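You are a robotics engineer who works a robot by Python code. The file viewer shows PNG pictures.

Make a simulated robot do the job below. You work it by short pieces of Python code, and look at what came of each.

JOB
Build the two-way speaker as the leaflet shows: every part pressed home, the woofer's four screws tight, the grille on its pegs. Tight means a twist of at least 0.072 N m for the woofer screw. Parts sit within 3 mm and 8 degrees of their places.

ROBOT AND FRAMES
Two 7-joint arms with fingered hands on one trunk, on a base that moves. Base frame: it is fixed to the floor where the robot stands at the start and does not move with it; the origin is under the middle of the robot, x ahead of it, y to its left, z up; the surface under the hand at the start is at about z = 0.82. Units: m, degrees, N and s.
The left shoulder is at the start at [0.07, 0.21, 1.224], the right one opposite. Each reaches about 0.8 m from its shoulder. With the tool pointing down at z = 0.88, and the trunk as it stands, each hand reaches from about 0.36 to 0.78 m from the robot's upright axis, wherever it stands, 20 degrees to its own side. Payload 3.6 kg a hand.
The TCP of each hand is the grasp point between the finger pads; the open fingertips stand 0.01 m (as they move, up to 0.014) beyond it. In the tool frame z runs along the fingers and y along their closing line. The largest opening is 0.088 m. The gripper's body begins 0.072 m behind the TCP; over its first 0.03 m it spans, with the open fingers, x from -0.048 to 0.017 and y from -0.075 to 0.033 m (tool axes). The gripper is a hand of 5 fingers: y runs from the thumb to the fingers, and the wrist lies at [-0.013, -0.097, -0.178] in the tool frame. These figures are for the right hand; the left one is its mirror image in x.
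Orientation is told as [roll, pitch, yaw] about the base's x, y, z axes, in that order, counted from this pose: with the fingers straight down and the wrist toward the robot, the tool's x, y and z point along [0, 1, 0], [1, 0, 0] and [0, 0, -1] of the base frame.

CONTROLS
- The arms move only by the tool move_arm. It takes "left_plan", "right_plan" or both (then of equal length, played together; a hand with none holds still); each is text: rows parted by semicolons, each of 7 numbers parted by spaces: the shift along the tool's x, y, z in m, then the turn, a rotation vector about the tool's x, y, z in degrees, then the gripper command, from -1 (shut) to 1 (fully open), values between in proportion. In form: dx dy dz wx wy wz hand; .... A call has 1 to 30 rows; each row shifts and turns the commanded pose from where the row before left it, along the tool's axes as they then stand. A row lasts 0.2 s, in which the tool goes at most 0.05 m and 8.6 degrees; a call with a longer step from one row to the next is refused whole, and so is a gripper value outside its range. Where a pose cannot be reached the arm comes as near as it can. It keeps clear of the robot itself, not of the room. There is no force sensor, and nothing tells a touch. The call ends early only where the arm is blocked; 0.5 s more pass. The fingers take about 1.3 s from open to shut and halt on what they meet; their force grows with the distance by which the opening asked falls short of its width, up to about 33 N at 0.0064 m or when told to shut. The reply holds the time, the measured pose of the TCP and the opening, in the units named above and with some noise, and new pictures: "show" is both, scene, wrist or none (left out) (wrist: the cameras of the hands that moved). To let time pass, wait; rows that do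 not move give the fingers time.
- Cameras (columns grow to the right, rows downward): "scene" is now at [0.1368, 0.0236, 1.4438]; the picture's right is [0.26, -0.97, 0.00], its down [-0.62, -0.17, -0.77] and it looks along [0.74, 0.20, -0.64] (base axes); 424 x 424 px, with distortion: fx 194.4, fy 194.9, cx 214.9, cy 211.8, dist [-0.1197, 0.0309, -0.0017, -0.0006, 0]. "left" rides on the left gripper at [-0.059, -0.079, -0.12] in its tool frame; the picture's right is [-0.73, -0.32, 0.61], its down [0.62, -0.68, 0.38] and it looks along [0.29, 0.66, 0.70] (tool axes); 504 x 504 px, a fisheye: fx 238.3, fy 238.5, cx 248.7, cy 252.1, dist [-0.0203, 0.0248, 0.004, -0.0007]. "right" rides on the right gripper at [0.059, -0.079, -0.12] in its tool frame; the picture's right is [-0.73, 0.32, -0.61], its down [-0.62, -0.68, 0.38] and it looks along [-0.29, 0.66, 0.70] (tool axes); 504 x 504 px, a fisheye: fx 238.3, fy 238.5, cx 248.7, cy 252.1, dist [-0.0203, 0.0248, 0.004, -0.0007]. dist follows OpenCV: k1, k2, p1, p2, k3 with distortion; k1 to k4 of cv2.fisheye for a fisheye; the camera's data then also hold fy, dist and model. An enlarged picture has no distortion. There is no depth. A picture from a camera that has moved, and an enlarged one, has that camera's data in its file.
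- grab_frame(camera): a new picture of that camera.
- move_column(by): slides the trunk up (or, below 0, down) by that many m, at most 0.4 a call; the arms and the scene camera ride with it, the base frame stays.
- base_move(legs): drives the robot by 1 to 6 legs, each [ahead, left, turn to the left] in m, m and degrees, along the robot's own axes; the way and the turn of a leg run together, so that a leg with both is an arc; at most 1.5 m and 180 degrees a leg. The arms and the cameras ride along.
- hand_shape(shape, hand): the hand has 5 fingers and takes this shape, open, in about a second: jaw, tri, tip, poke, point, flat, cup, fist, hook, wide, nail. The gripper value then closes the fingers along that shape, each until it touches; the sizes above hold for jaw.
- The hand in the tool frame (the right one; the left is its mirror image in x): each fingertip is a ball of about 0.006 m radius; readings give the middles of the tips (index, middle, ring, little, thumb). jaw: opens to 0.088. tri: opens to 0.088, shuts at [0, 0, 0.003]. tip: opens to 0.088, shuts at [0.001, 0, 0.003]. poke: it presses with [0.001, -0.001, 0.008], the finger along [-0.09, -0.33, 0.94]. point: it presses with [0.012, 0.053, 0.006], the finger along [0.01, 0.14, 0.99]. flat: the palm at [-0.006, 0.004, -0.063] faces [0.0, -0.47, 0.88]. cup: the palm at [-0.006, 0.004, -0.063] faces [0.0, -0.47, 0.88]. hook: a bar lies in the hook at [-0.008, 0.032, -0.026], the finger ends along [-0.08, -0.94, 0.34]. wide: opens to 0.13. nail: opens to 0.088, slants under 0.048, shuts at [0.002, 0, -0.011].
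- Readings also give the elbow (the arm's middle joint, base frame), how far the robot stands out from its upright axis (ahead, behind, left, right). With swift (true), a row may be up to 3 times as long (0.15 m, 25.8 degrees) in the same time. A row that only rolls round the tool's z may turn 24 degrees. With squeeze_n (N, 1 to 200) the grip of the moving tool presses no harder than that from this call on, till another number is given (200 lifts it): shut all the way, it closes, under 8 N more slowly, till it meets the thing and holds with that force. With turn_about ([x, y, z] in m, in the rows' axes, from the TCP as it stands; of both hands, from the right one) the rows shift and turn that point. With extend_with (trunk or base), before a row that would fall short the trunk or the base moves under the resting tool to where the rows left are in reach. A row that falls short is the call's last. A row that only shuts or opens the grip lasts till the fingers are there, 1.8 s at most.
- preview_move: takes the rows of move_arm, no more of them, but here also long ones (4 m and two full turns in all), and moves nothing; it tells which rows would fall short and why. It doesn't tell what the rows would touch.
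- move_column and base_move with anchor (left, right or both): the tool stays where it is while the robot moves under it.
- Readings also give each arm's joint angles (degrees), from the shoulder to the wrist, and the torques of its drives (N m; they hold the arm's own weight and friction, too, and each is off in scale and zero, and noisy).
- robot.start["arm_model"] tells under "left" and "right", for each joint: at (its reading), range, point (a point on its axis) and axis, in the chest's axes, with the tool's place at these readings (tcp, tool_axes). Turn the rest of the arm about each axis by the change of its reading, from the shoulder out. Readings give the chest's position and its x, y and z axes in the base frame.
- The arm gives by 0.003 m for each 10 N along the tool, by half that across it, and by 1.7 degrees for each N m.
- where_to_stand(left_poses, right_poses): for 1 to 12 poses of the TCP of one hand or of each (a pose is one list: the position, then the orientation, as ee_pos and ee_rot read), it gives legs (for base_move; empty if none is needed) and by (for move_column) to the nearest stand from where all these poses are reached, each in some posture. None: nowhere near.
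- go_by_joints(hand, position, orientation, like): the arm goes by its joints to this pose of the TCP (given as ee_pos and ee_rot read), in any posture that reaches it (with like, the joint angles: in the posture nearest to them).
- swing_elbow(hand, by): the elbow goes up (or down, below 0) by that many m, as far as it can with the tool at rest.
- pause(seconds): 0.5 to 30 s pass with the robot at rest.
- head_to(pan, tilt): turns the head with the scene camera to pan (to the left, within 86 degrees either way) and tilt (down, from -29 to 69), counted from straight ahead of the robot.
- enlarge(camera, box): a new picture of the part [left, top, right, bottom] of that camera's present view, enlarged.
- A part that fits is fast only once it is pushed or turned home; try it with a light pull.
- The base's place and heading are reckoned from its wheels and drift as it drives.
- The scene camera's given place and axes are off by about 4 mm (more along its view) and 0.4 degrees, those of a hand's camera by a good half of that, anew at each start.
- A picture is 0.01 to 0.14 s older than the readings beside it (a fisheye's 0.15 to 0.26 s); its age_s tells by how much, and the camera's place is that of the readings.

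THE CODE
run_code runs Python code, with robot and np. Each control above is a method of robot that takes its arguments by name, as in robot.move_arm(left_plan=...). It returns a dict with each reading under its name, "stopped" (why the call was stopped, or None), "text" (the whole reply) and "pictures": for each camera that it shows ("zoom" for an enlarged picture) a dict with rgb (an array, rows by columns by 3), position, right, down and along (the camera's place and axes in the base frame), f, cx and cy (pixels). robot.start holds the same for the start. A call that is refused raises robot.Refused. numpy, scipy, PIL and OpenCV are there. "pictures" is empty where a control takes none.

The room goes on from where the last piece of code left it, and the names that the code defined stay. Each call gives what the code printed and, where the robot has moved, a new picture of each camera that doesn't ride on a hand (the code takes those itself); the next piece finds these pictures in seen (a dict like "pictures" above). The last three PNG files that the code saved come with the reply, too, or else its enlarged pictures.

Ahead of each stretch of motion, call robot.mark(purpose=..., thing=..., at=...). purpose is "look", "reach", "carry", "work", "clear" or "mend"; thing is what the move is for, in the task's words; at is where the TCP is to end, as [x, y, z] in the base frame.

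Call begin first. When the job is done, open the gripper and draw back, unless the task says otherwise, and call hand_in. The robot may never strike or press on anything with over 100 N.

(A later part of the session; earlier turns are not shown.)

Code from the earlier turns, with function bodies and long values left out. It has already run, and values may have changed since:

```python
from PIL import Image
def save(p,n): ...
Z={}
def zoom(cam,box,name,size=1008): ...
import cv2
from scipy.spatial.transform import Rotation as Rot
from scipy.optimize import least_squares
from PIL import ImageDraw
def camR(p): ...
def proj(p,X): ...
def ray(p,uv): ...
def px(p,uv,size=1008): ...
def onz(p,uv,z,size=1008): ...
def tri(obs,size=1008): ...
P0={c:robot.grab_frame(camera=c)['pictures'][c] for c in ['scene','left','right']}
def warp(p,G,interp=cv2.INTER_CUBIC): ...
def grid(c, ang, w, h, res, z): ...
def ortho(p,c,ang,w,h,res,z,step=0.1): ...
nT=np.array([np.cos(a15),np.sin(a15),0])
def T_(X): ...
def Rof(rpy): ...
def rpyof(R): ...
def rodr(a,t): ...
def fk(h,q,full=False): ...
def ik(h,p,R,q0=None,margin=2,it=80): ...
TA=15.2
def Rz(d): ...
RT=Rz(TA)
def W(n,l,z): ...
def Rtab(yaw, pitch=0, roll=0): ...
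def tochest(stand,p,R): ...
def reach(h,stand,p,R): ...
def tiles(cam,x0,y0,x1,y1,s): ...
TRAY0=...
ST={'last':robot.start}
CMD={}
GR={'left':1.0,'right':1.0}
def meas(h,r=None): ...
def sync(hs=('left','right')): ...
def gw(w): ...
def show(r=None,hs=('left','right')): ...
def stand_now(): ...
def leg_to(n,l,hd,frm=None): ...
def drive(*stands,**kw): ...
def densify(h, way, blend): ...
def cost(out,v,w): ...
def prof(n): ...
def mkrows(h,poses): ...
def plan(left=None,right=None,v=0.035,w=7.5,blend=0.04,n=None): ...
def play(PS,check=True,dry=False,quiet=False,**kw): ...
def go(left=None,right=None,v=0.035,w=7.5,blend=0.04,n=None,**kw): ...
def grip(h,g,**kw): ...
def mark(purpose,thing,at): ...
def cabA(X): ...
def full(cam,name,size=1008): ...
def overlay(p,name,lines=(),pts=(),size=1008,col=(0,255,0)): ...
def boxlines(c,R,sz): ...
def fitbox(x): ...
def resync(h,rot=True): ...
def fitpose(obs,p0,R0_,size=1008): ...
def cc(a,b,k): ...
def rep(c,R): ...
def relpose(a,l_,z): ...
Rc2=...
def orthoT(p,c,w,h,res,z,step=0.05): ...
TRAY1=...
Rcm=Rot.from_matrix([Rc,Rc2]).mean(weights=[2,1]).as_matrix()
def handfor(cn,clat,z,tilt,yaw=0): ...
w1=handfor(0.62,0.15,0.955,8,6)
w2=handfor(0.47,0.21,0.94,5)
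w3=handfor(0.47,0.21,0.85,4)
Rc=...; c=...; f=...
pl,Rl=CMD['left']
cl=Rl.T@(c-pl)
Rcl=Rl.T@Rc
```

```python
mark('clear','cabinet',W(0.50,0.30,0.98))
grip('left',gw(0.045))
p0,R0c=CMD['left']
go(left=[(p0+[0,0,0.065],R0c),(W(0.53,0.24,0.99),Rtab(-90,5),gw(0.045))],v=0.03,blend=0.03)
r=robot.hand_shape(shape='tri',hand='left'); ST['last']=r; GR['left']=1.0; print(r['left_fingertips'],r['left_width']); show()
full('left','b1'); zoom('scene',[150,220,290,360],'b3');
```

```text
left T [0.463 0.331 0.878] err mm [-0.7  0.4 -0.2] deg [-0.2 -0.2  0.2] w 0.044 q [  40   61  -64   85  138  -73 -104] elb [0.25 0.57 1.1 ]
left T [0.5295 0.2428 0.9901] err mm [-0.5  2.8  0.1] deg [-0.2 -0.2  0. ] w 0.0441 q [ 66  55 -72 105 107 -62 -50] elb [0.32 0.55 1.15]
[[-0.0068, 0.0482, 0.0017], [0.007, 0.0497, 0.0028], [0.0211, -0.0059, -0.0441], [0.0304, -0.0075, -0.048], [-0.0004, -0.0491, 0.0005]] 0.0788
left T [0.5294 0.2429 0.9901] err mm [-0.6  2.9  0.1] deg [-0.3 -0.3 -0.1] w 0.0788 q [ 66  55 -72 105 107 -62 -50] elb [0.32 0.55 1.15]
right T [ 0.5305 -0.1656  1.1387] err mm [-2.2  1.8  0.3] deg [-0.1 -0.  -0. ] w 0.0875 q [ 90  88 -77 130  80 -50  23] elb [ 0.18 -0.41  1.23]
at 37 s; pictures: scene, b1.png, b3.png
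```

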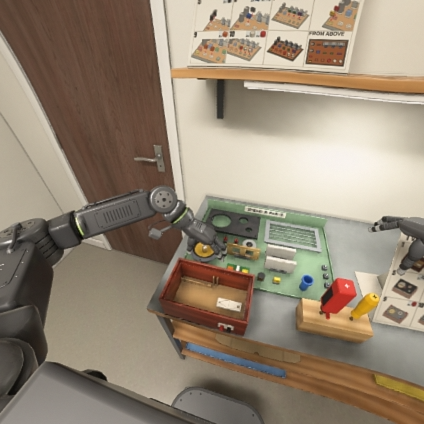

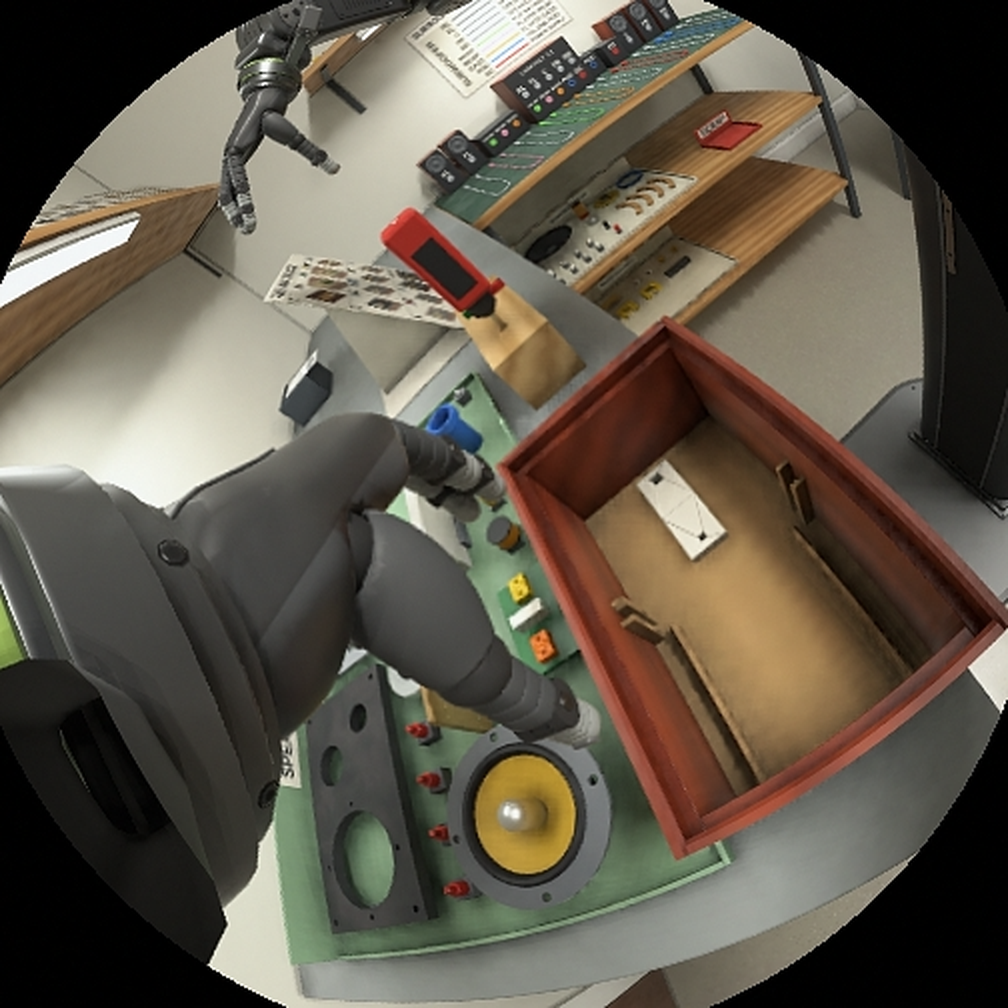

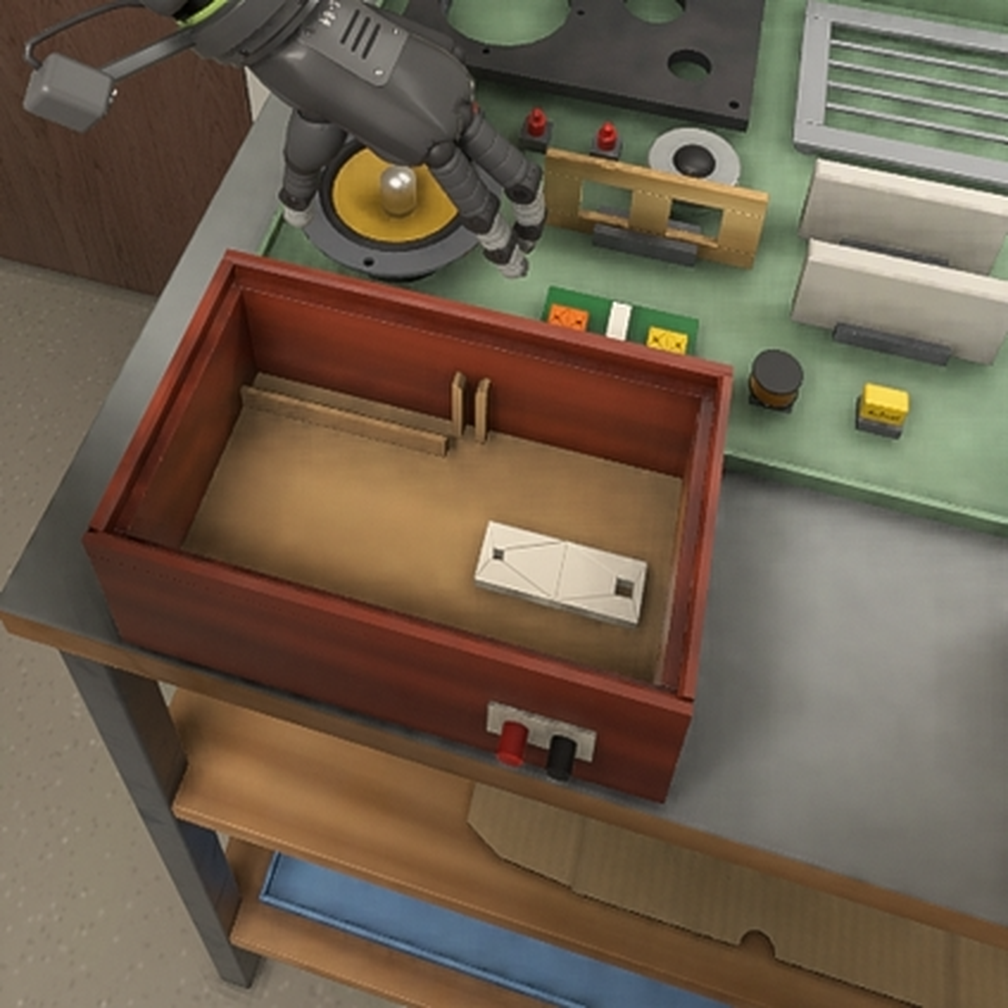

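```python
CAL={c:np.zeros(6) for c in ['scene','left','right']}
def cor(p,cal=None):
    x=(cal or CAL)[p['cam']]; Rm=p['Rm']
    D=Rm.T@Rot.from_rotvec(x[3:]).as_matrix()@Rm
    q=dict(p); q['position']=p['position']+Rm.T@x[:3]
    for k in ['right','down','along']: q[k]=D@p[k]
    return q
def tag(p,cam):
    p['cam']=cam; p['Rm']=camR(p); return p
for TR in (TRAY0,TRAY1):
    for cam in TR:
        for p in TR[cam]: tag(p,cam)
def virt(p,X,sz,N,up=None):
    pc=cor(p); d=X-pc['position']; D=np.linalg.norm(d); a=d/D
    if up is None: up=np.array([0,0,1.]) if abs(a[2])<0.9 else nT
    rt=np.cross(a,up); rt/=np.linalg.norm(rt); dn=np.cross(a,rt)
    return dict(position=p['position'],right=rt,down=dn,along=a,f=N*D/sz,cx=N/2-.5,cy=N/2-.5,cam=p['cam'],Rm=p['Rm'])
def vgrid(v,N):
    u,w=np.meshgrid(np.arange(N),np.arange(N))
    return v['position']+v['along']+((u-v['cx'])/v['f'])[...,None]*v['right']+((w-v['cy'])/v['f'])[...,None]*v['down']
def render(v,srcs,N):
    G=vgrid(v,N); acc=np.zeros((N,N,3)); best=np.full((N,N),-1e9)
    for s in srcs:
        uv=proj(s,G).astype(np.float32); M=s['rgb'].shape[0]; M2=s['rgb'].shape[1]
        m=np.minimum(np.minimum(uv[...,0],M2-1-uv[...,0]),np.minimum(uv[...,1],M-1-uv[...,1]))
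        k=(m>best)&(m>0)
        if k.any(): acc[k]=cv2.remap(s['rgb'],uv[...,0],uv[...,1],cv2.INTER_CUBIC)[k]; best[k]=m[k]
    v['rgb']=acc.astype(np.uint8); return v
def view(src,X,sz,N=504,up=None):
    X=np.asarray(X,float)
    if isinstance(src,str):
        p=tag(robot.grab_frame(camera=src)['pictures'][src],src); v=virt(p,X,sz,N,up); M=p['rgb'].shape[0]
        uv=proj(p,vgrid(v,N)[::N//8-1,::N//8-1].reshape(-1,3)); lo=uv.min(0)-2; hi=uv.max(0)+2; c=(lo+hi)/2; s=max((hi-lo).max(),M/8)/2
        b=np.clip([c[0]-s,c[1]-s,c[0]+s,c[1]+s],0,M).round().astype(int)
        z=tag(robot.enlarge(camera=src,box=[int(t) for t in b])['pictures']['zoom'],src)
        v['position']=z['position']
        return render(v,[z],N)
    v=virt(src[0],X,sz,N,up); return render(v,src,N)
PAN={}
def draw(v,lines=(),pts=(),gain=1.0):
    a=v['rgb'] if gain==1 else (255*(v['rgb']/255.)**(1/gain)).astype(np.uint8)
    im=Image.fromarray(a); d=ImageDraw.Draw(im); q=cor(v)
    for Lx in lines: d.line([tuple(x) for x in proj(q,np.array(Lx))],fill=(0,255,255))
    for X in pts:
        u,w=proj(q,X); d.line([(u-5,w),(u+5,w)],fill=(255,0,255)); d.line([(u,w-5),(u,w+5)],fill=(255,0,255))
    return im
def sheet(name,vs,lines=(),pts=(),gain=1.0):
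    N=vs[0]['rgb'].shape[0]; nc=2 if len(vs)>1 else 1; nr=(len(vs)+nc-1)//nc; im=Image.new('RGB',(nc*N,nr*N))
    for i,v in enumerate(vs): im.paste(draw(v,lines,pts,gain),((i%nc)*N,(i//nc)*N))
    im.save(name+'.png'); PAN[name]=(vs,N,nc)
def pk(name,u,v):
    vs,N,nc=PAN[name]; i=int(v//N)*nc+int(u//N); return vs[i],np.array([u%N,v%N],float)
def rayc(o,cal=None): q=cor(o[0],cal); return q['position'],ray(q,o[1])
def tr(obs,cal=None):
    A=np.zeros((3,3)); b=np.zeros(3); L=[]
    for o in obs:
        c,d=rayc(o,cal); M=np.eye(3)-np.outer(d,d); A+=M; b+=M@c; L.append((M,c))
    X=np.linalg.solve(A,b); return X,np.array([np.linalg.norm(M@(X-c))*1000 for M,c in L]).round(1)
def oz(o,z):
    c,d=rayc(o); return c+d*(z-c[2])/d[2]
def circ(c,r,R=np.eye(3),n=40):
    t=np.linspace(0,2*np.pi,n); return c+(np.stack([np.cos(t),np.sin(t),0*t],1)*r)@R.T
Xb=W(0.607,0.155,0.835)
NOW1={'left':tiles('left',220,150,504,460,84)}
for p in NOW1['left']: tag(p,'left')
sheet('s1',[view(TRAY1['scene'],Xb,0.11),view(TRAY1['right'],Xb,0.11),view(TRAY1['left'],Xb,0.11),view('left',Xb,0.11)])
Xm=W(0.47,0.15,0.835)
sheet('s2',[view('scene',Xm,0.11),view('right',Xm,0.11),view('left',Xm,0.11)])
```

```text
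at 45 s; pictures: s1.png, s2.png
```

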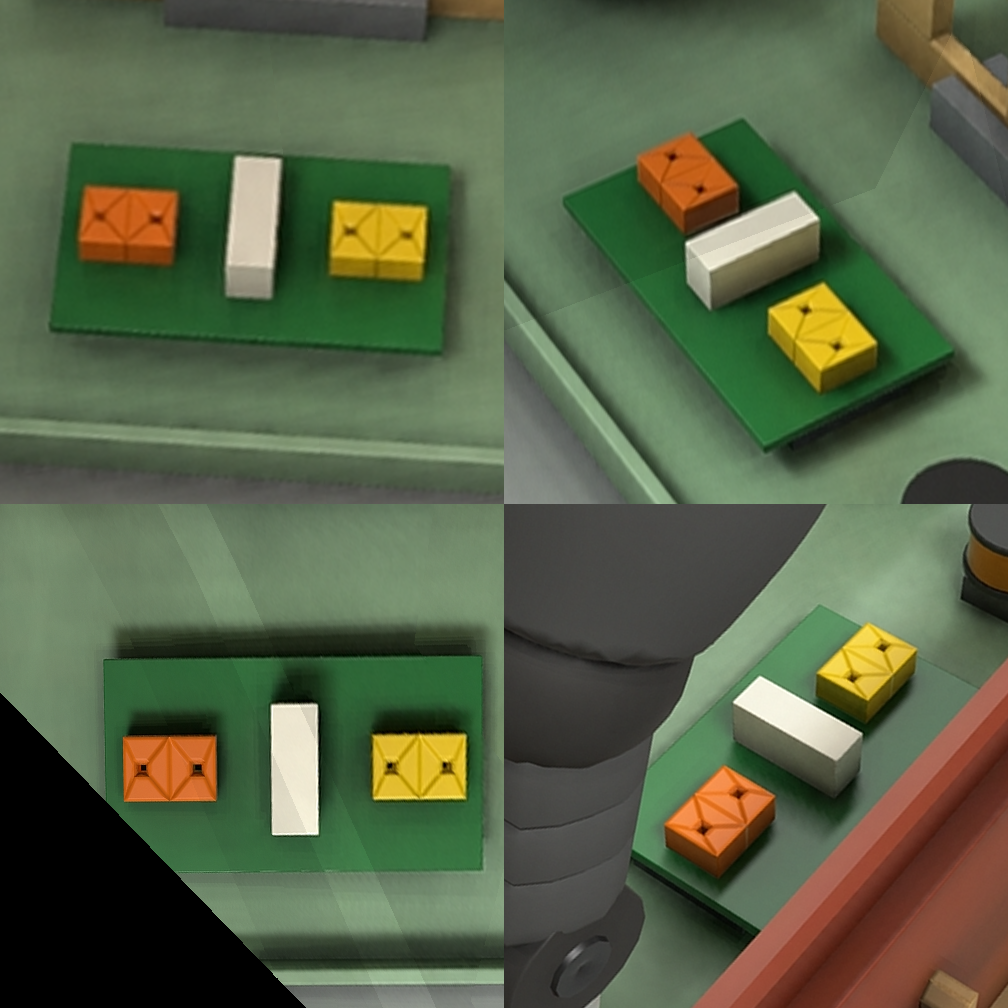

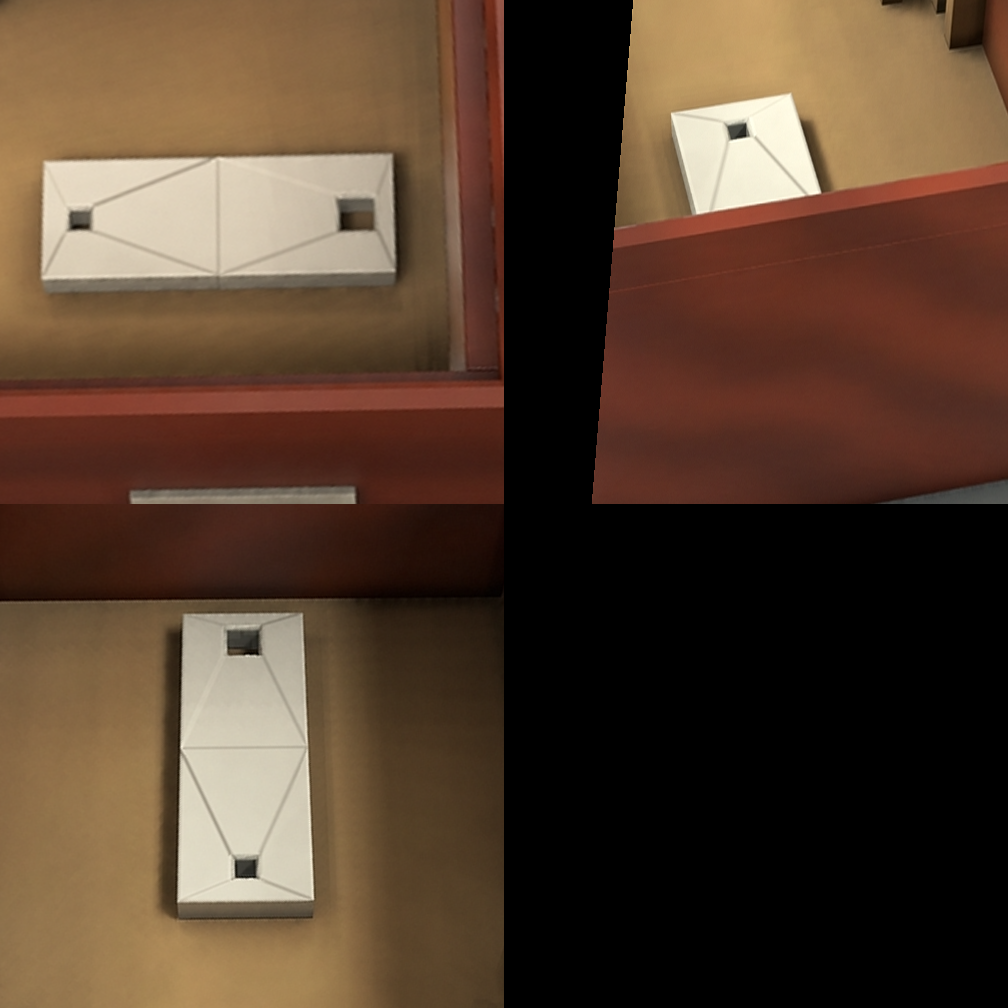

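```python
def srcs(X,sz,ss=('scene','right','left')): return [view(s,X,sz) for s in ss]
sheet('s3',srcs(W(0.545,0.09,0.916),0.05,('scene','right','left'))+[view('left',W(0.545,0.335,0.916),0.05)])
sheet('s4',srcs(W(0.485,-0.10,1.043),0.09,('scene','right','left',TRAY1['left'])))
sheet('s5',srcs(W(0.70,0.30,0.86),0.16,('scene','right','left',TRAY1['left'])))
```

```text
at 53 s; pictures: s3.png, s4.png, s5.png
```

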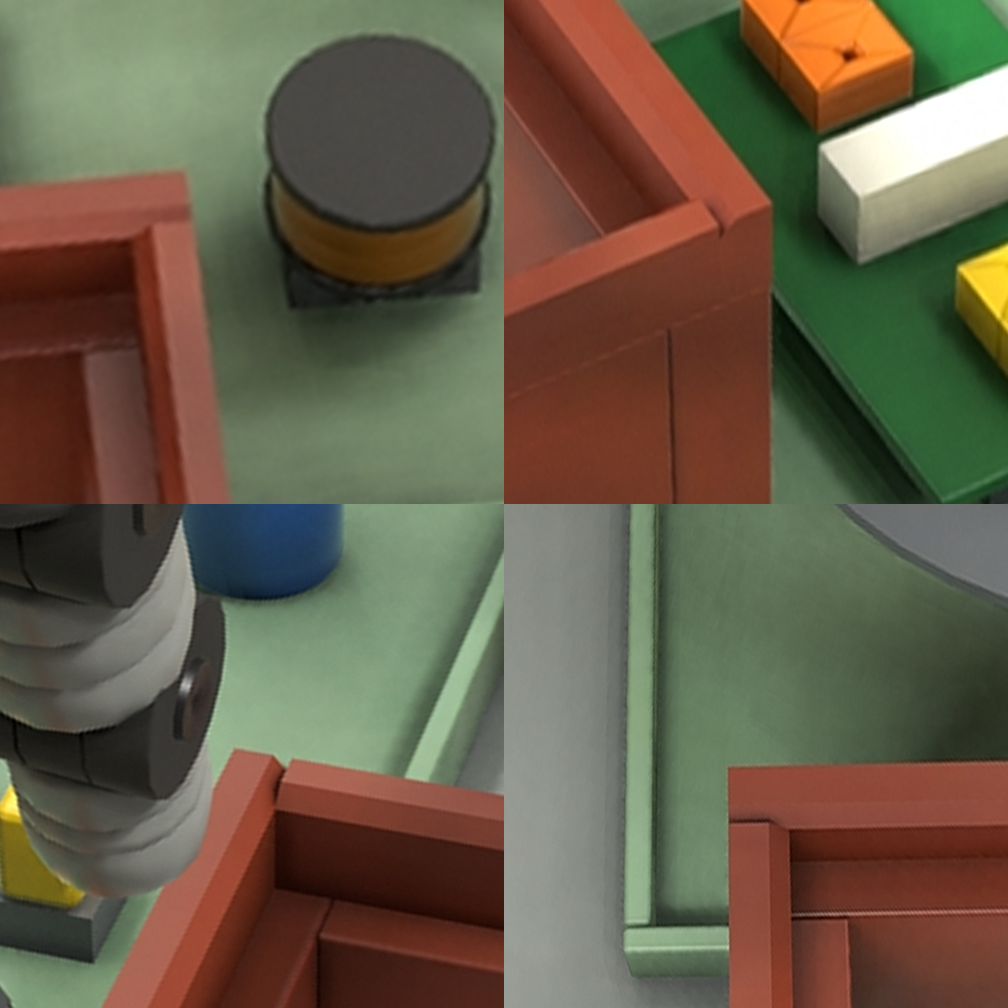

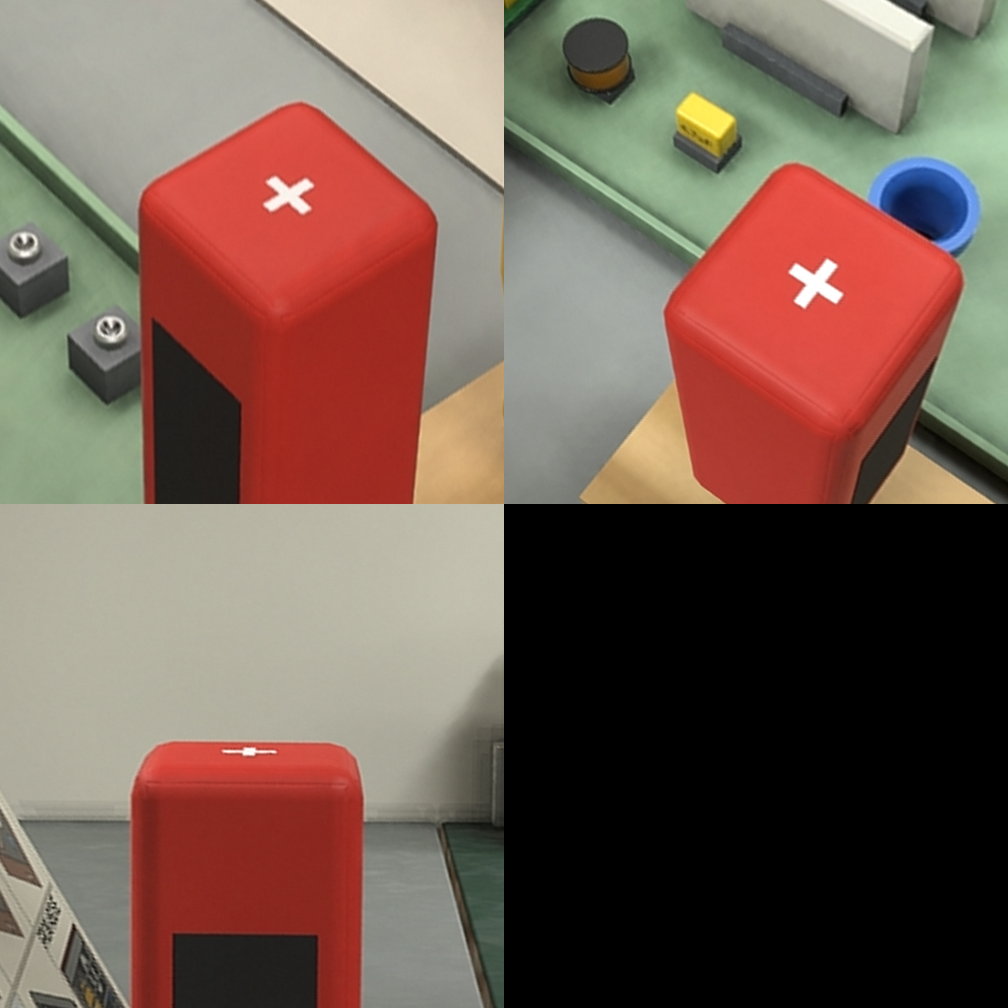

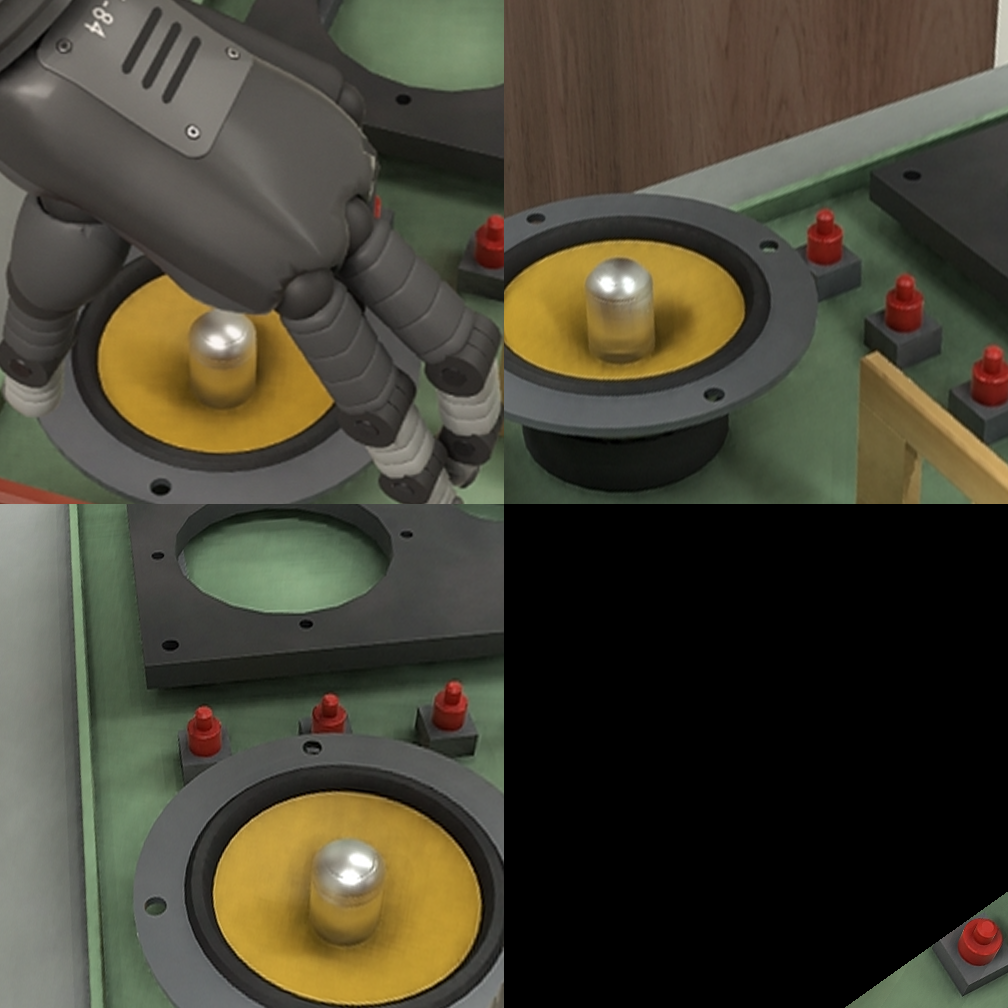

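```python
def tips(h,r=None):
    r=r or ST['last']; p,R=meas(h,r); return p+np.array(r[h+'_fingertips'])@R.T
def ball(v,X,r=0.006):
    q=cor(v); return circ(X,r,np.array([q['right'],q['down'],q['along']]).T)
def tipsheet(name,items,sz=0.03):
    vs=[view(c,tips(h)[i],sz) for c,h,i in items]
    N=504; im=Image.new('RGB',(1008,504*((len(vs)+1)//2)))
    for k,(v,(c,h,i)) in enumerate(zip(vs,items)): im.paste(draw(v,[ball(v,tips(h)[i])],[tips(h)[i]]),((k%2)*N,(k//2)*N))
    im.save(name+'.png'); PAN[name]=(vs,N,2)
tipsheet('s6',[('left','left',0),('left','left',4),('right','right',0),('right','right',4)])
tipsheet('s7',[('scene','left',0),('scene','left',4),('left','right',4),('scene','right',0)])
TIP1={h:tips(h) for h in ['left','right']}
sheet('s8',srcs(W(0.85,0.15,0.84),0.16,('scene','right',TRAY1['left']))+[view('left',W(0.85,0.15,0.84),0.16)])
```

```text
at 60 s; pictures: s6.png, s7.png, s8.png
```

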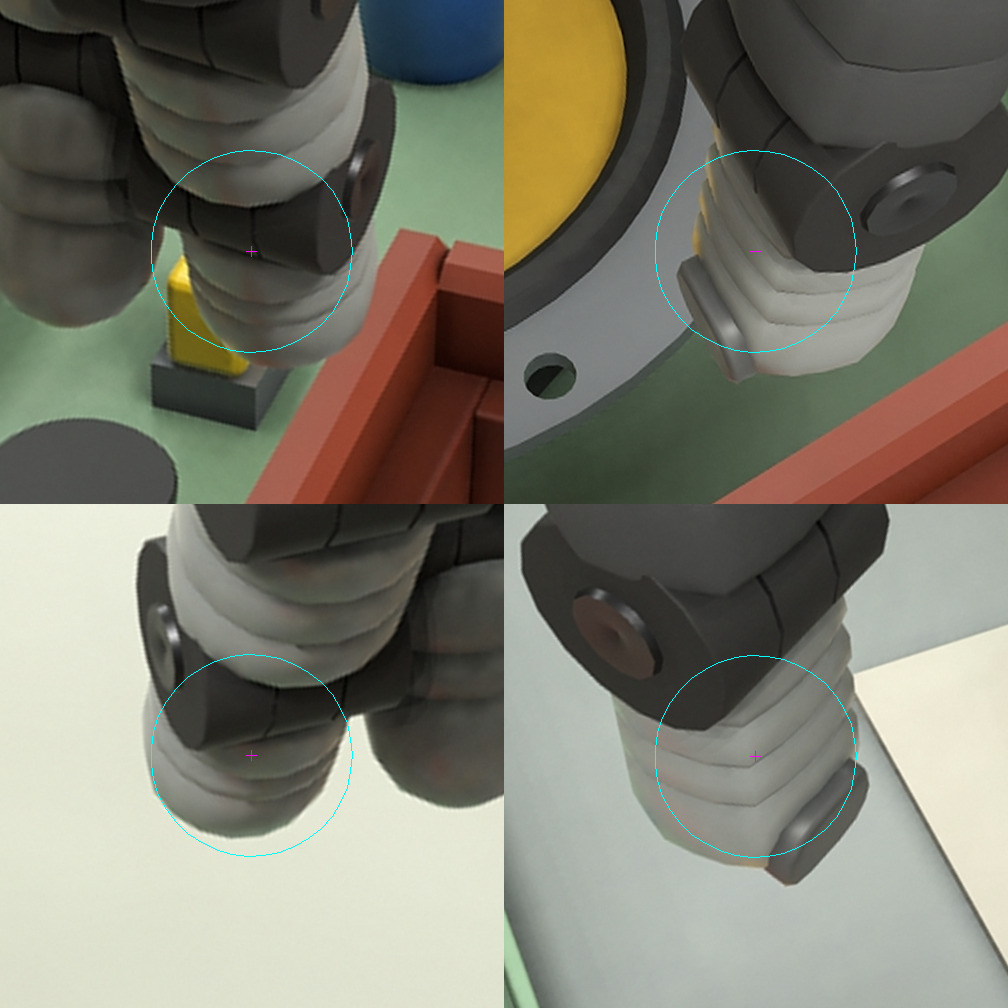

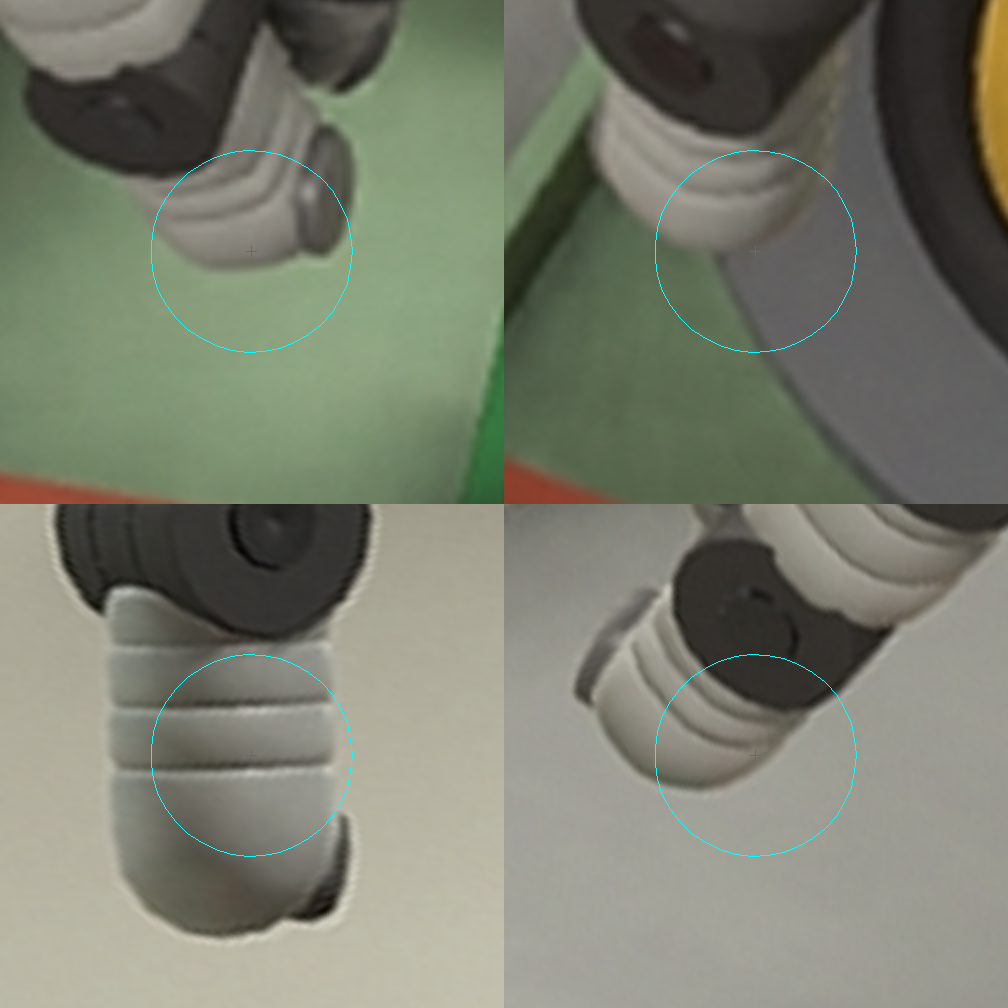

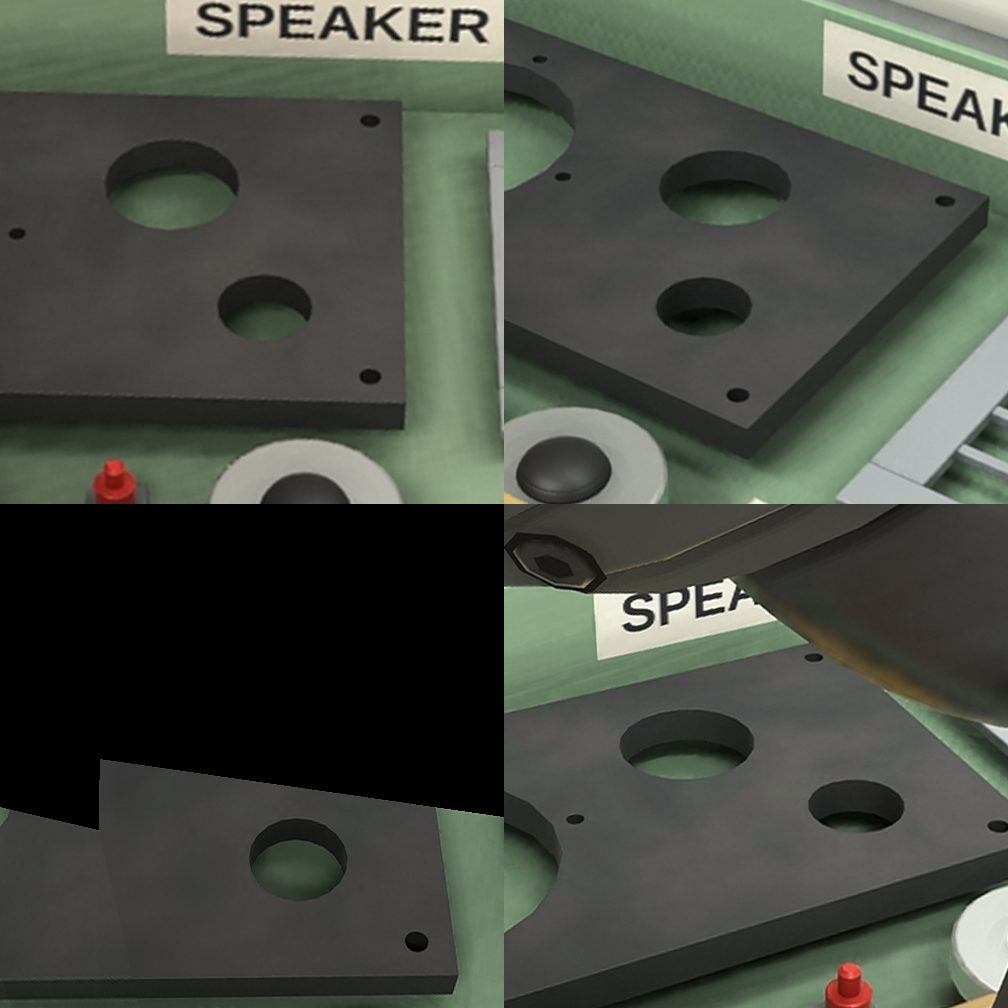

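```python
FEAT={}; FIX=[]
def feat(nm,name,*uvs):
    FEAT.setdefault(nm,[]).extend(pk(name,*uv) for uv in uvs)
feat('b_fl','s1',(72,144),(743,119),(104,659))
feat('b_fr','s1',(450,166),(953,351),(483,656),(821,604))
feat('b_nr','s1',(442,351),(764,446),(484,870))
feat('b_nl','s1',(51,327),(563,199))
feat('w_fl','s1',(234,156),(797,191),(271,704),(733,702))
feat('w_fr','s1',(280,157),(820,213),(319,703),(762,677))
feat('w_nr','s1',(273,266),(708,268),(319,835),(862,734))
feat('w_nl','s1',(225,264),(685,242),(271,835),(834,763))
feat('wb_nl','s1',(226,296),(690,283),(834,796))
feat('o_l','s1',(101,217),(672,156),(143,769),(703,829))
feat('o_r','s1',(157,220),(701,189),(197,768),(738,793))
feat('y_l','s1',(351,232),(806,310),(390,766),(853,677))
feat('y_r','s1',(407,235),(837,346),(446,765),(884,647))
feat('m_fl','s2',(44,162),(791,94),(177,901))
feat('m_nl','s2',(42,277),(671,112),(314,901))
feat('m_fr','s2',(392,154),(182,613))
feat('m_nr','s2',(396,270),(303,613))
feat('m_h1','s2',(80,220),(738,130),(245,868))
feat('m_h2','s2',(355,214),(244,641))
feat('c_fr','s3',(185,171),(771,204),(236,749))
feat('drv','s4',(288,195),(816,284),(249,751))
feat('wo_l','s5',(536,218),(155,906))
feat('wo_f','s5',(769,245),(312,747))
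feat('ba_nl','s5',(912,175),(170,645))
feat('ba_n','s5',(404,99),(306,624))
feat('ba_r','s8',(17,233),(563,177),(575,819)); feat('ba_r','s5',(406,534))
feat('ba_fr','s8',(370,121),(945,201),(813,657))
feat('ba_nr','s8',(370,376),(737,395),(416,941),(998,826))
feat('ba_c','s8',(405,402),(749,428),(458,974))
feat('label','s8',(166,53),(823,97),(598,659))
for nm,uv,h,i in [('s6',(278,270),'left',0),('s6',(805,265),'left',4),('s6',(243,742),'right',0),('s6',(740,755),'right',4),('s7',(228,175),'left',0),('s7',(705,145),'left',4),('s7',(222,828),'right',4),('s7',(695,695),'right',0)]:
    FIX.append((pk(nm,*uv),TIP1[h][i],0.0010))
def shotkey(p): return (p['cam'],)+tuple(np.round(p['position'],4))
def BA(verbose=True,sp=0.0005,sr=0.1):
    names=[k for k in FEAT if len(FEAT[k])>1]; cams=['scene','left','right']
    obs=[(i,o) for i,k in enumerate(names) for o in FEAT[k]]+[(-1-j,f[0]) for j,f in enumerate(FIX)]
    keys=sorted(set(shotkey(o[0]) for _,o in obs)); ki=np.array([keys.index(shotkey(o[0])) for _,o in obs]); ci=np.array([cams.index(o[0]['cam']) for _,o in obs]); pi=np.array([i for i,_ in obs])
    Rm=np.array([o[0]['Rm'] for _,o in obs]); C=np.array([o[0]['position'] for _,o in obs]); d=np.einsum('nij,nj->ni',Rm,np.array([ray(o[0],o[1]) for _,o in obs]))
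    X0=np.array([tr(FEAT[k])[0] for k in names]); XF=np.array([f[1] for f in FIX]).reshape(-1,3)
    def pts(X): return np.where((pi>=0)[:,None],X[np.maximum(pi,0)],XF[np.maximum(-1-pi,0)])
    dist=np.linalg.norm(pts(X0)-C,axis=1)
    sg=np.array([np.hypot(1.3*dd/o[0]['f'],0.0004*dd) if i>=0 else FIX[-1-i][2] for (i,o),dd in zip(obs,dist)])
    pr=np.array([[.003,.003,.005]+[np.radians(.4)]*3]+[[.0015,.0015,.0025]+[np.radians(.25)]*3]*2); ps=np.array([sp]*3+[np.radians(sr)]*3)
    def f(x):
        cal=x[:18].reshape(3,6); sh=x[18:18+6*len(keys)].reshape(-1,6); X=x[18+6*len(keys):].reshape(-1,3)
        e=cal[ci]+sh[ki]; dd=np.einsum('nji,nj->ni',Rm,Rot.from_rotvec(e[:,3:]).apply(d)); c=C+np.einsum('nji,nj->ni',Rm,e[:,:3])
        v=pts(X)-c; res=(v-dd*(v*dd).sum(1)[:,None])/sg[:,None]
        return np.r_[res.ravel(),(cal/pr).ravel(),(sh/ps).ravel()]
    x0=np.r_[np.concatenate([CAL[c] for c in cams]),np.zeros(6*len(keys)),X0.ravel()]
    s=least_squares(f,x0,x_scale=0.001,loss='soft_l1',f_scale=2,max_nfev=30)
    for i,c in enumerate(cams): CAL[c]=s.x[6*i:6*i+6]
    cov=np.linalg.inv(s.jac.T@s.jac); sd=np.sqrt(np.diag(cov))
    res=np.linalg.norm(s.fun[:3*len(obs)].reshape(-1,3),axis=1)
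    if verbose:
        for i,c in enumerate(cams): print(c,(CAL[c][:3]*1000).round(2),np.degrees(CAL[c][3:]).round(2),'sd',(sd[6*i:6*i+3]*1000).round(1),np.degrees(sd[6*i+3:6*i+6]).round(2))
        print('rms',np.sqrt((res**2).mean()).round(2),'bad',[(names[i] if i>=0 else 'fix%d'%(-1-i),o[0]['cam'],round(r_,1)) for (i,o),r_ in zip(obs,res) if r_>2.5])
        sh=s.x[18:18+6*len(keys)].reshape(-1,6); print('shot rms mm,deg',(sh[:,:3].std()*1000).round(2),np.degrees(sh[:,3:].std()).round(3))
    return dict(zip(names,s.x[18+6*len(keys):].reshape(-1,3)))
PT=BA()
for k,v in PT.items(): print(k,T_(v),tr(FEAT[k])[1])
```

```text
scene [1.56 3.54 1.6 ] [-0.29  0.09 -0.16] sd [1.6 1.5 1.2] [0.16 0.16 0.14]
left [-1.66 -0.11 -6.11] [0.03 0.08 0.1 ] sd [0.7 0.8 0.9] [0.14 0.14 0.13]
right [0.5  0.83 0.36] [ 0.   -0.17  0.04] sd [0.8 0.8 1. ] [0.16 0.14 0.13]
rms 0.68 bad [('w_fr', 'left', np.float64(2.7))]
shot rms mm,deg 0.2 0.039
b_fl [0.6263 0.1921 0.8331] [0.3 0.4 0.3]
b_fr [0.6265 0.1082 0.8339] [0.2 0.3 1.1 1.1]
b_nr [0.579  0.1078 0.8339] [0.2 0.5 0.5]
b_nl [0.5786 0.1915 0.8332] [0. 0.]
w_fl [0.6166 0.155  0.8468] [0.3 0.3 0.8 1.2]
w_fr [0.6166 0.1453 0.8476] [0.2 0.7 1.1 1.7]
w_nr [0.5887 0.1451 0.8472] [0.3 0.4 0.8 0.9]
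w_nl [0.5888 0.1551 0.8465] [0.2 0.1 0.7 0.8]
wb_nl [0.5892 0.1544 0.8339] [0.5 0.5 0.6]
o_l [0.6023 0.183  0.8414] [0.  0.3 1.  0.9]
o_r [0.6025 0.171  0.8413] [0.1 0.3 1.1 1. ]
y_l [0.6027 0.129  0.8414] [0.  0.2 1.3 1.2]
y_r [0.6028 0.117  0.8414] [0.1 0.3 1.4 1.4]
m_fl [0.4851 0.1906 0.8392] [0.6 0.6 0.6]
m_nl [0.4572 0.1905 0.8394] [0.6 0.6 0.8]
m_fr [0.4859 0.1147 0.8396] [0.1 0.1]
m_nr [0.4579 0.1145 0.8396] [0.3 0.3]
m_h1 [0.4712 0.1825 0.8388] [0.5 0.6 0.6]
m_h2 [0.4715 0.123  0.8396] [0. 0.]
c_fr [0.5469 0.0922 0.9194] [0.4 0.4 0.5]
drv [ 0.4849 -0.1133  1.0455] [0.3 0.3 0.2]
wo_l [0.6409 0.3387 0.8722] [0.3 0.3]
wo_f [0.6942 0.286  0.8725] [0.3 0.3]
ba_nl [0.7778 0.3246 0.8486] [0.4 0.4]
ba_n [0.7837 0.2715 0.8481] [0.6 0.6]
ba_r [0.8368 0.219  0.8482] [0.5 0.2 0.5 0.3]
ba_fr [0.8956 0.1094 0.8481] [0.2 0.4 0.4]
ba_nr [0.7794 0.1086 0.848 ] [0.1 0.2 0.8 0.8]
ba_c [0.7695 0.098  0.8479] [0.2 0.4 0.4]
label [0.9277 0.1775 0.8474] [0.7 0.4 0.4]
at 60 s; pictures: none, as the robot has not moved
```

```python
def campose(h,p,R):
    s=-1 if h=='left' else 1
    q=dict(P0[h]); q['position']=p+R@np.array([0.059*s,-0.079,-0.12])
    R0m=Rof(robot.start[h+'_ee_rot'])
    for k in ['right','down','along']: q[k]=R@R0m.T@P0[h][k]
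    return q
def seenat(h,p,R,Xs): return (proj(campose(h,p,R),np.array(Xs))*2).round(0).tolist()
def margin(h,p,R,q0=None):
    pc,Rc_=tochest(stand_now(),p,R); q,e,pts=ik(h,pc,Rc_,ST['last'][h+'_joint angles'] if q0 is None else q0)
    n0,l0,hd,z=stand_now(); pts=pts@Rz(hd).T+np.array([n0,l0,z]); return q.round(0),round(e,4),pts[3].round(2)
OL=(W(0.54,0.365,1.0),Rtab(-72,0))
print(seenat('left',*OL,[W(0.6026,0.15,0.84),W(0.471,0.152,0.84)]),margin('left',*OL))
for p in [(0.6026,0.15,0.845),(0.471,0.152,0.853),(0.471,0.152,0.96)]: print(margin('right',W(*p),Rtab(0,-5)),margin('left',W(*p),Rtab(0,0)))
r=robot.hand_shape(shape='tip',hand='right'); ST['last']=r; GR['right']=1.0; print(r['right_fingertips'],r['right_width'])
resync('left',False); resync('right',False)
Rb=Rtab(0,-4)
mark('reach','crossover board',W(0.6026,0.15,0.844))
go(left=[OL+(gw(0.05),)],right=[(W(0.56,0.02,1.12),Rtab(12,5),gw(0.07)),(W(0.6026,0.15,0.97),Rb,gw(0.045)),(W(0.6026,0.15,0.885),Rb,gw(0.045))],blend=0.06)
print(ST['last']['right_fingertips'])
full('right','b2')
Xb=W(0.6026,0.15,0.85)
sheet('s1',[view('scene',Xb,0.14),view('right',Xb,0.12),view('left',Xb,0.14)],pts=[PT[k] for k in ['o_l','o_r','y_l','y_r','w_nl','w_fr']]+list(tips('right')[[0,4]]))
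```

```text
[[537.0, 428.0], [673.0, 359.0]] (array([ 70.,  68., -75., 103., 108., -61., -47.]), np.float64(0.0), array([0.26, 0.59, 1.19]))
(array([  72.,    9., -103.,   80.,   41.,  -68.,   88.]), np.float64(0.0), array([ 0.43, -0.12,  1.13])) (array([ 63.,  25., -93.,  93.,  27., -69.,  82.]), np.float64(0.0), array([0.39, 0.42, 1.1 ]))
(array([  84.,    7., -121.,  108.,   42.,  -76.,  119.]), np.float64(0.0001), array([ 0.44, -0.11,  1.18])) (array([  80.,   24., -121.,  120.,   26.,  -79.,  115.]), np.float64(0.0002), array([0.41, 0.42, 1.16]))
(array([ 107.,    5., -121.,  117.,   61.,  -70.,  122.]), np.float64(0.0001), array([ 0.43, -0.1 ,  1.31])) (array([ 105.,   22., -124.,  131.,   46.,  -75.,  122.]), np.float64(0.0002), array([0.42, 0.41, 1.29]))
[[0.0004, 0.0476, 0.0023], [-0.0074, -0.0032, -0.0377], [-0.0206, -0.0059, -0.0425], [-0.0307, -0.0082, -0.0471], [-0.0008, -0.0503, 0.0014]] 0.0859
left T [0.5392 0.3636 0.9985] err mm [-0.8 -1.4 -1.5] deg [-0.3 -0.1  0.1] w 0.05 q [ 66  70 -69 105 107 -62 -45] elb [0.26 0.59 1.18]
right T [0.6039 0.1496 0.8861] err mm [ 1.3 -0.4  1.1] deg [-0.2  0.1 -0.2] w 0.0446 q [  86    8 -114   87   51  -65   97] elb [ 0.45 -0.12  1.19]
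[[-0.0005, 0.0283, 0.0034], [-0.007, -0.0033, -0.0386], [-0.0208, -0.0056, -0.046], [-0.0318, -0.0076, -0.0521], [0.0005, -0.0291, 0.003]]
at 68 s; pictures: scene, b2.png, s1.png
```

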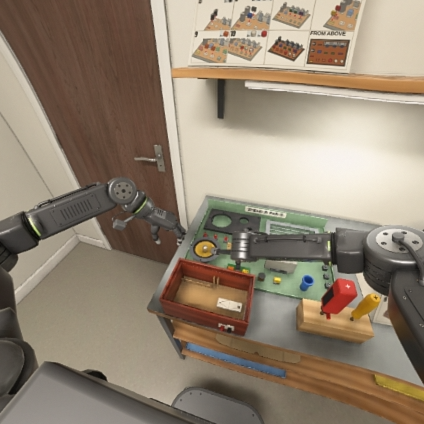

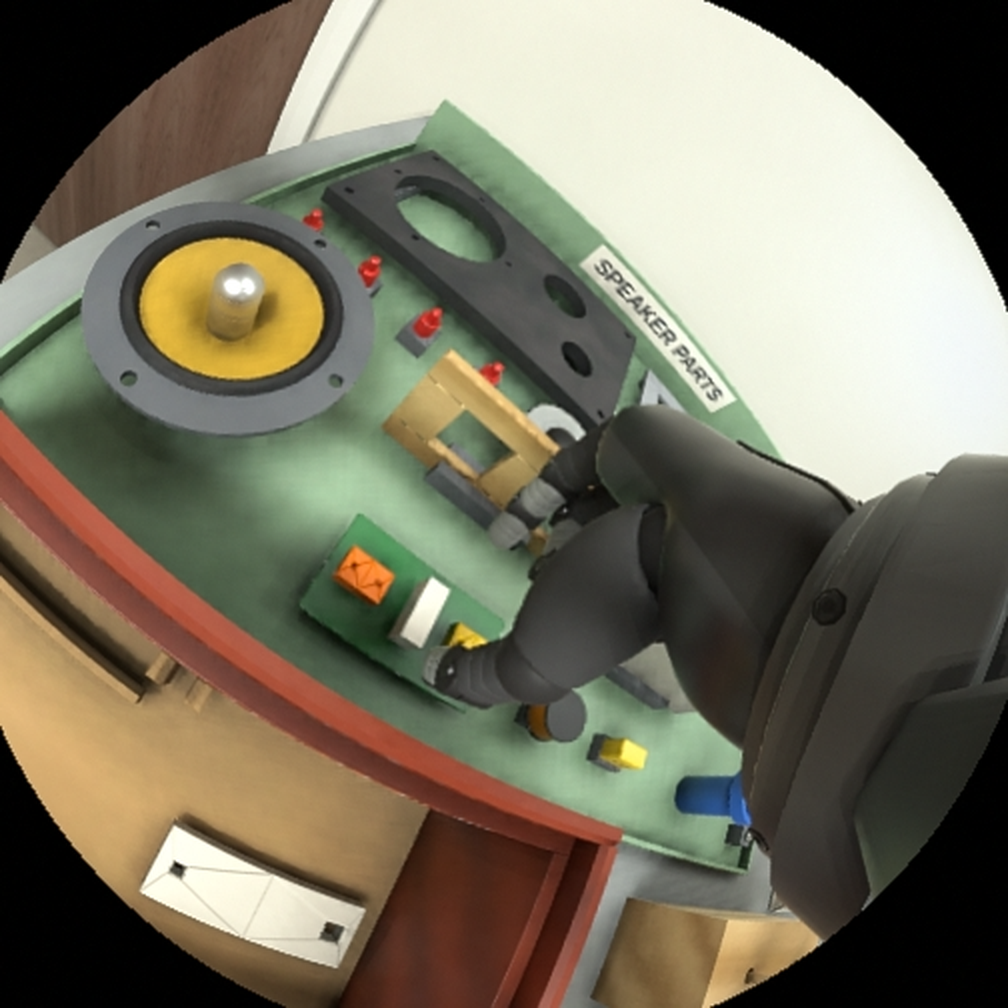

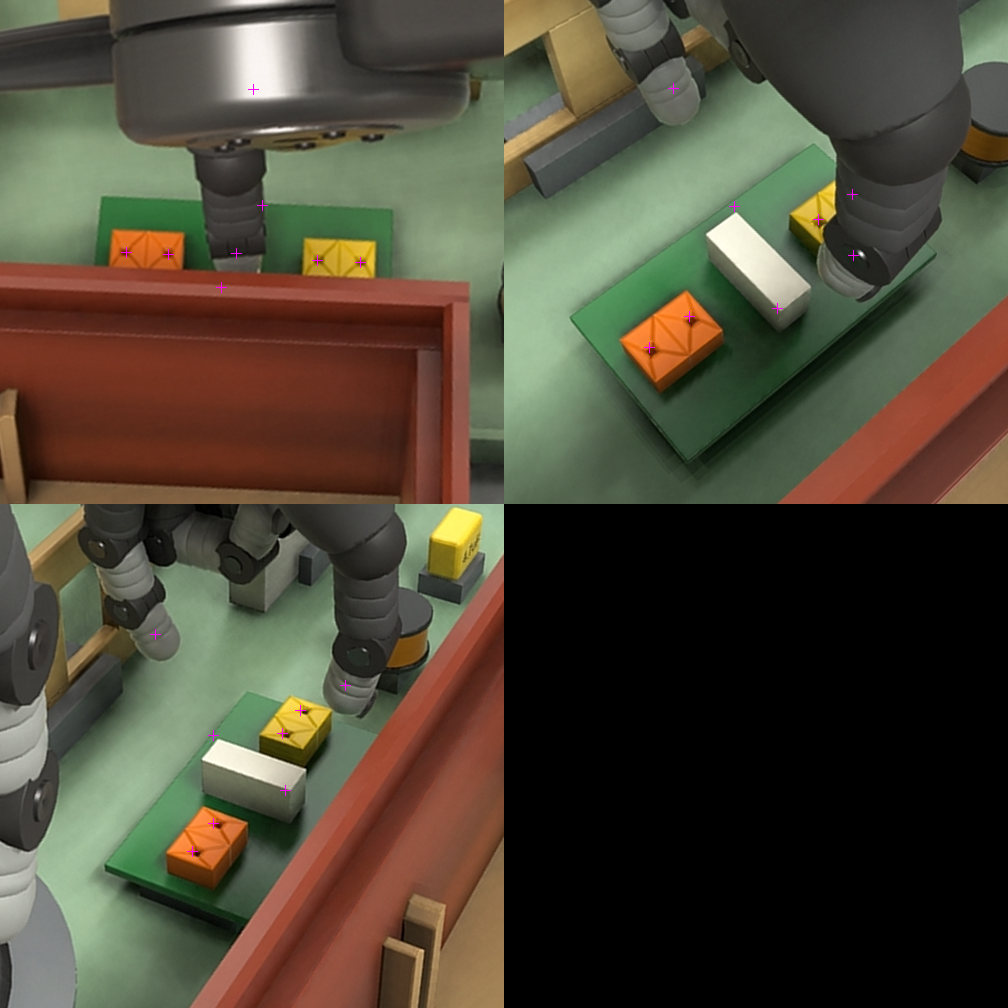

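```python
feat('o_l','s1',(651,350),(197,853)); feat('o_r','s1',(692,320),(218,825)); feat('y_l','s1',(286,735)); feat('y_r','s1',(304,712))
feat('w_fl','s1',(707,233),(202,760)); feat('w_fr','s1',(737,212),(219,740)); feat('w_nl','s1',(781,312),(292,791)); feat('w_nr','s1',(809,287),(305,768))
feat('b_fl','s1',(570,318),(105,866)); feat('b_fr','s1',(814,144),(247,692)); feat('b_nl','s1',(686,457))
Xm=W(0.4714,0.1525,0.84)
sheet('s2',[view('scene',Xm,0.1),view('right',Xm,0.1),view('left',Xm,0.1),view('right',W(0.70,0.28,0.86),0.17)],pts=[PT[k] for k in ['m_fl','m_nl','m_fr','m_nr','wo_l','wo_f','ba_nl','ba_n']])
tipsheet('s6',[('right','right',0),('right','right',4),('left','right',0),('left','right',4)]); TIP1={h:tips(h) for h in ['left','right']}
```

```text
at 68 s; pictures: s2.png, s6.png
```

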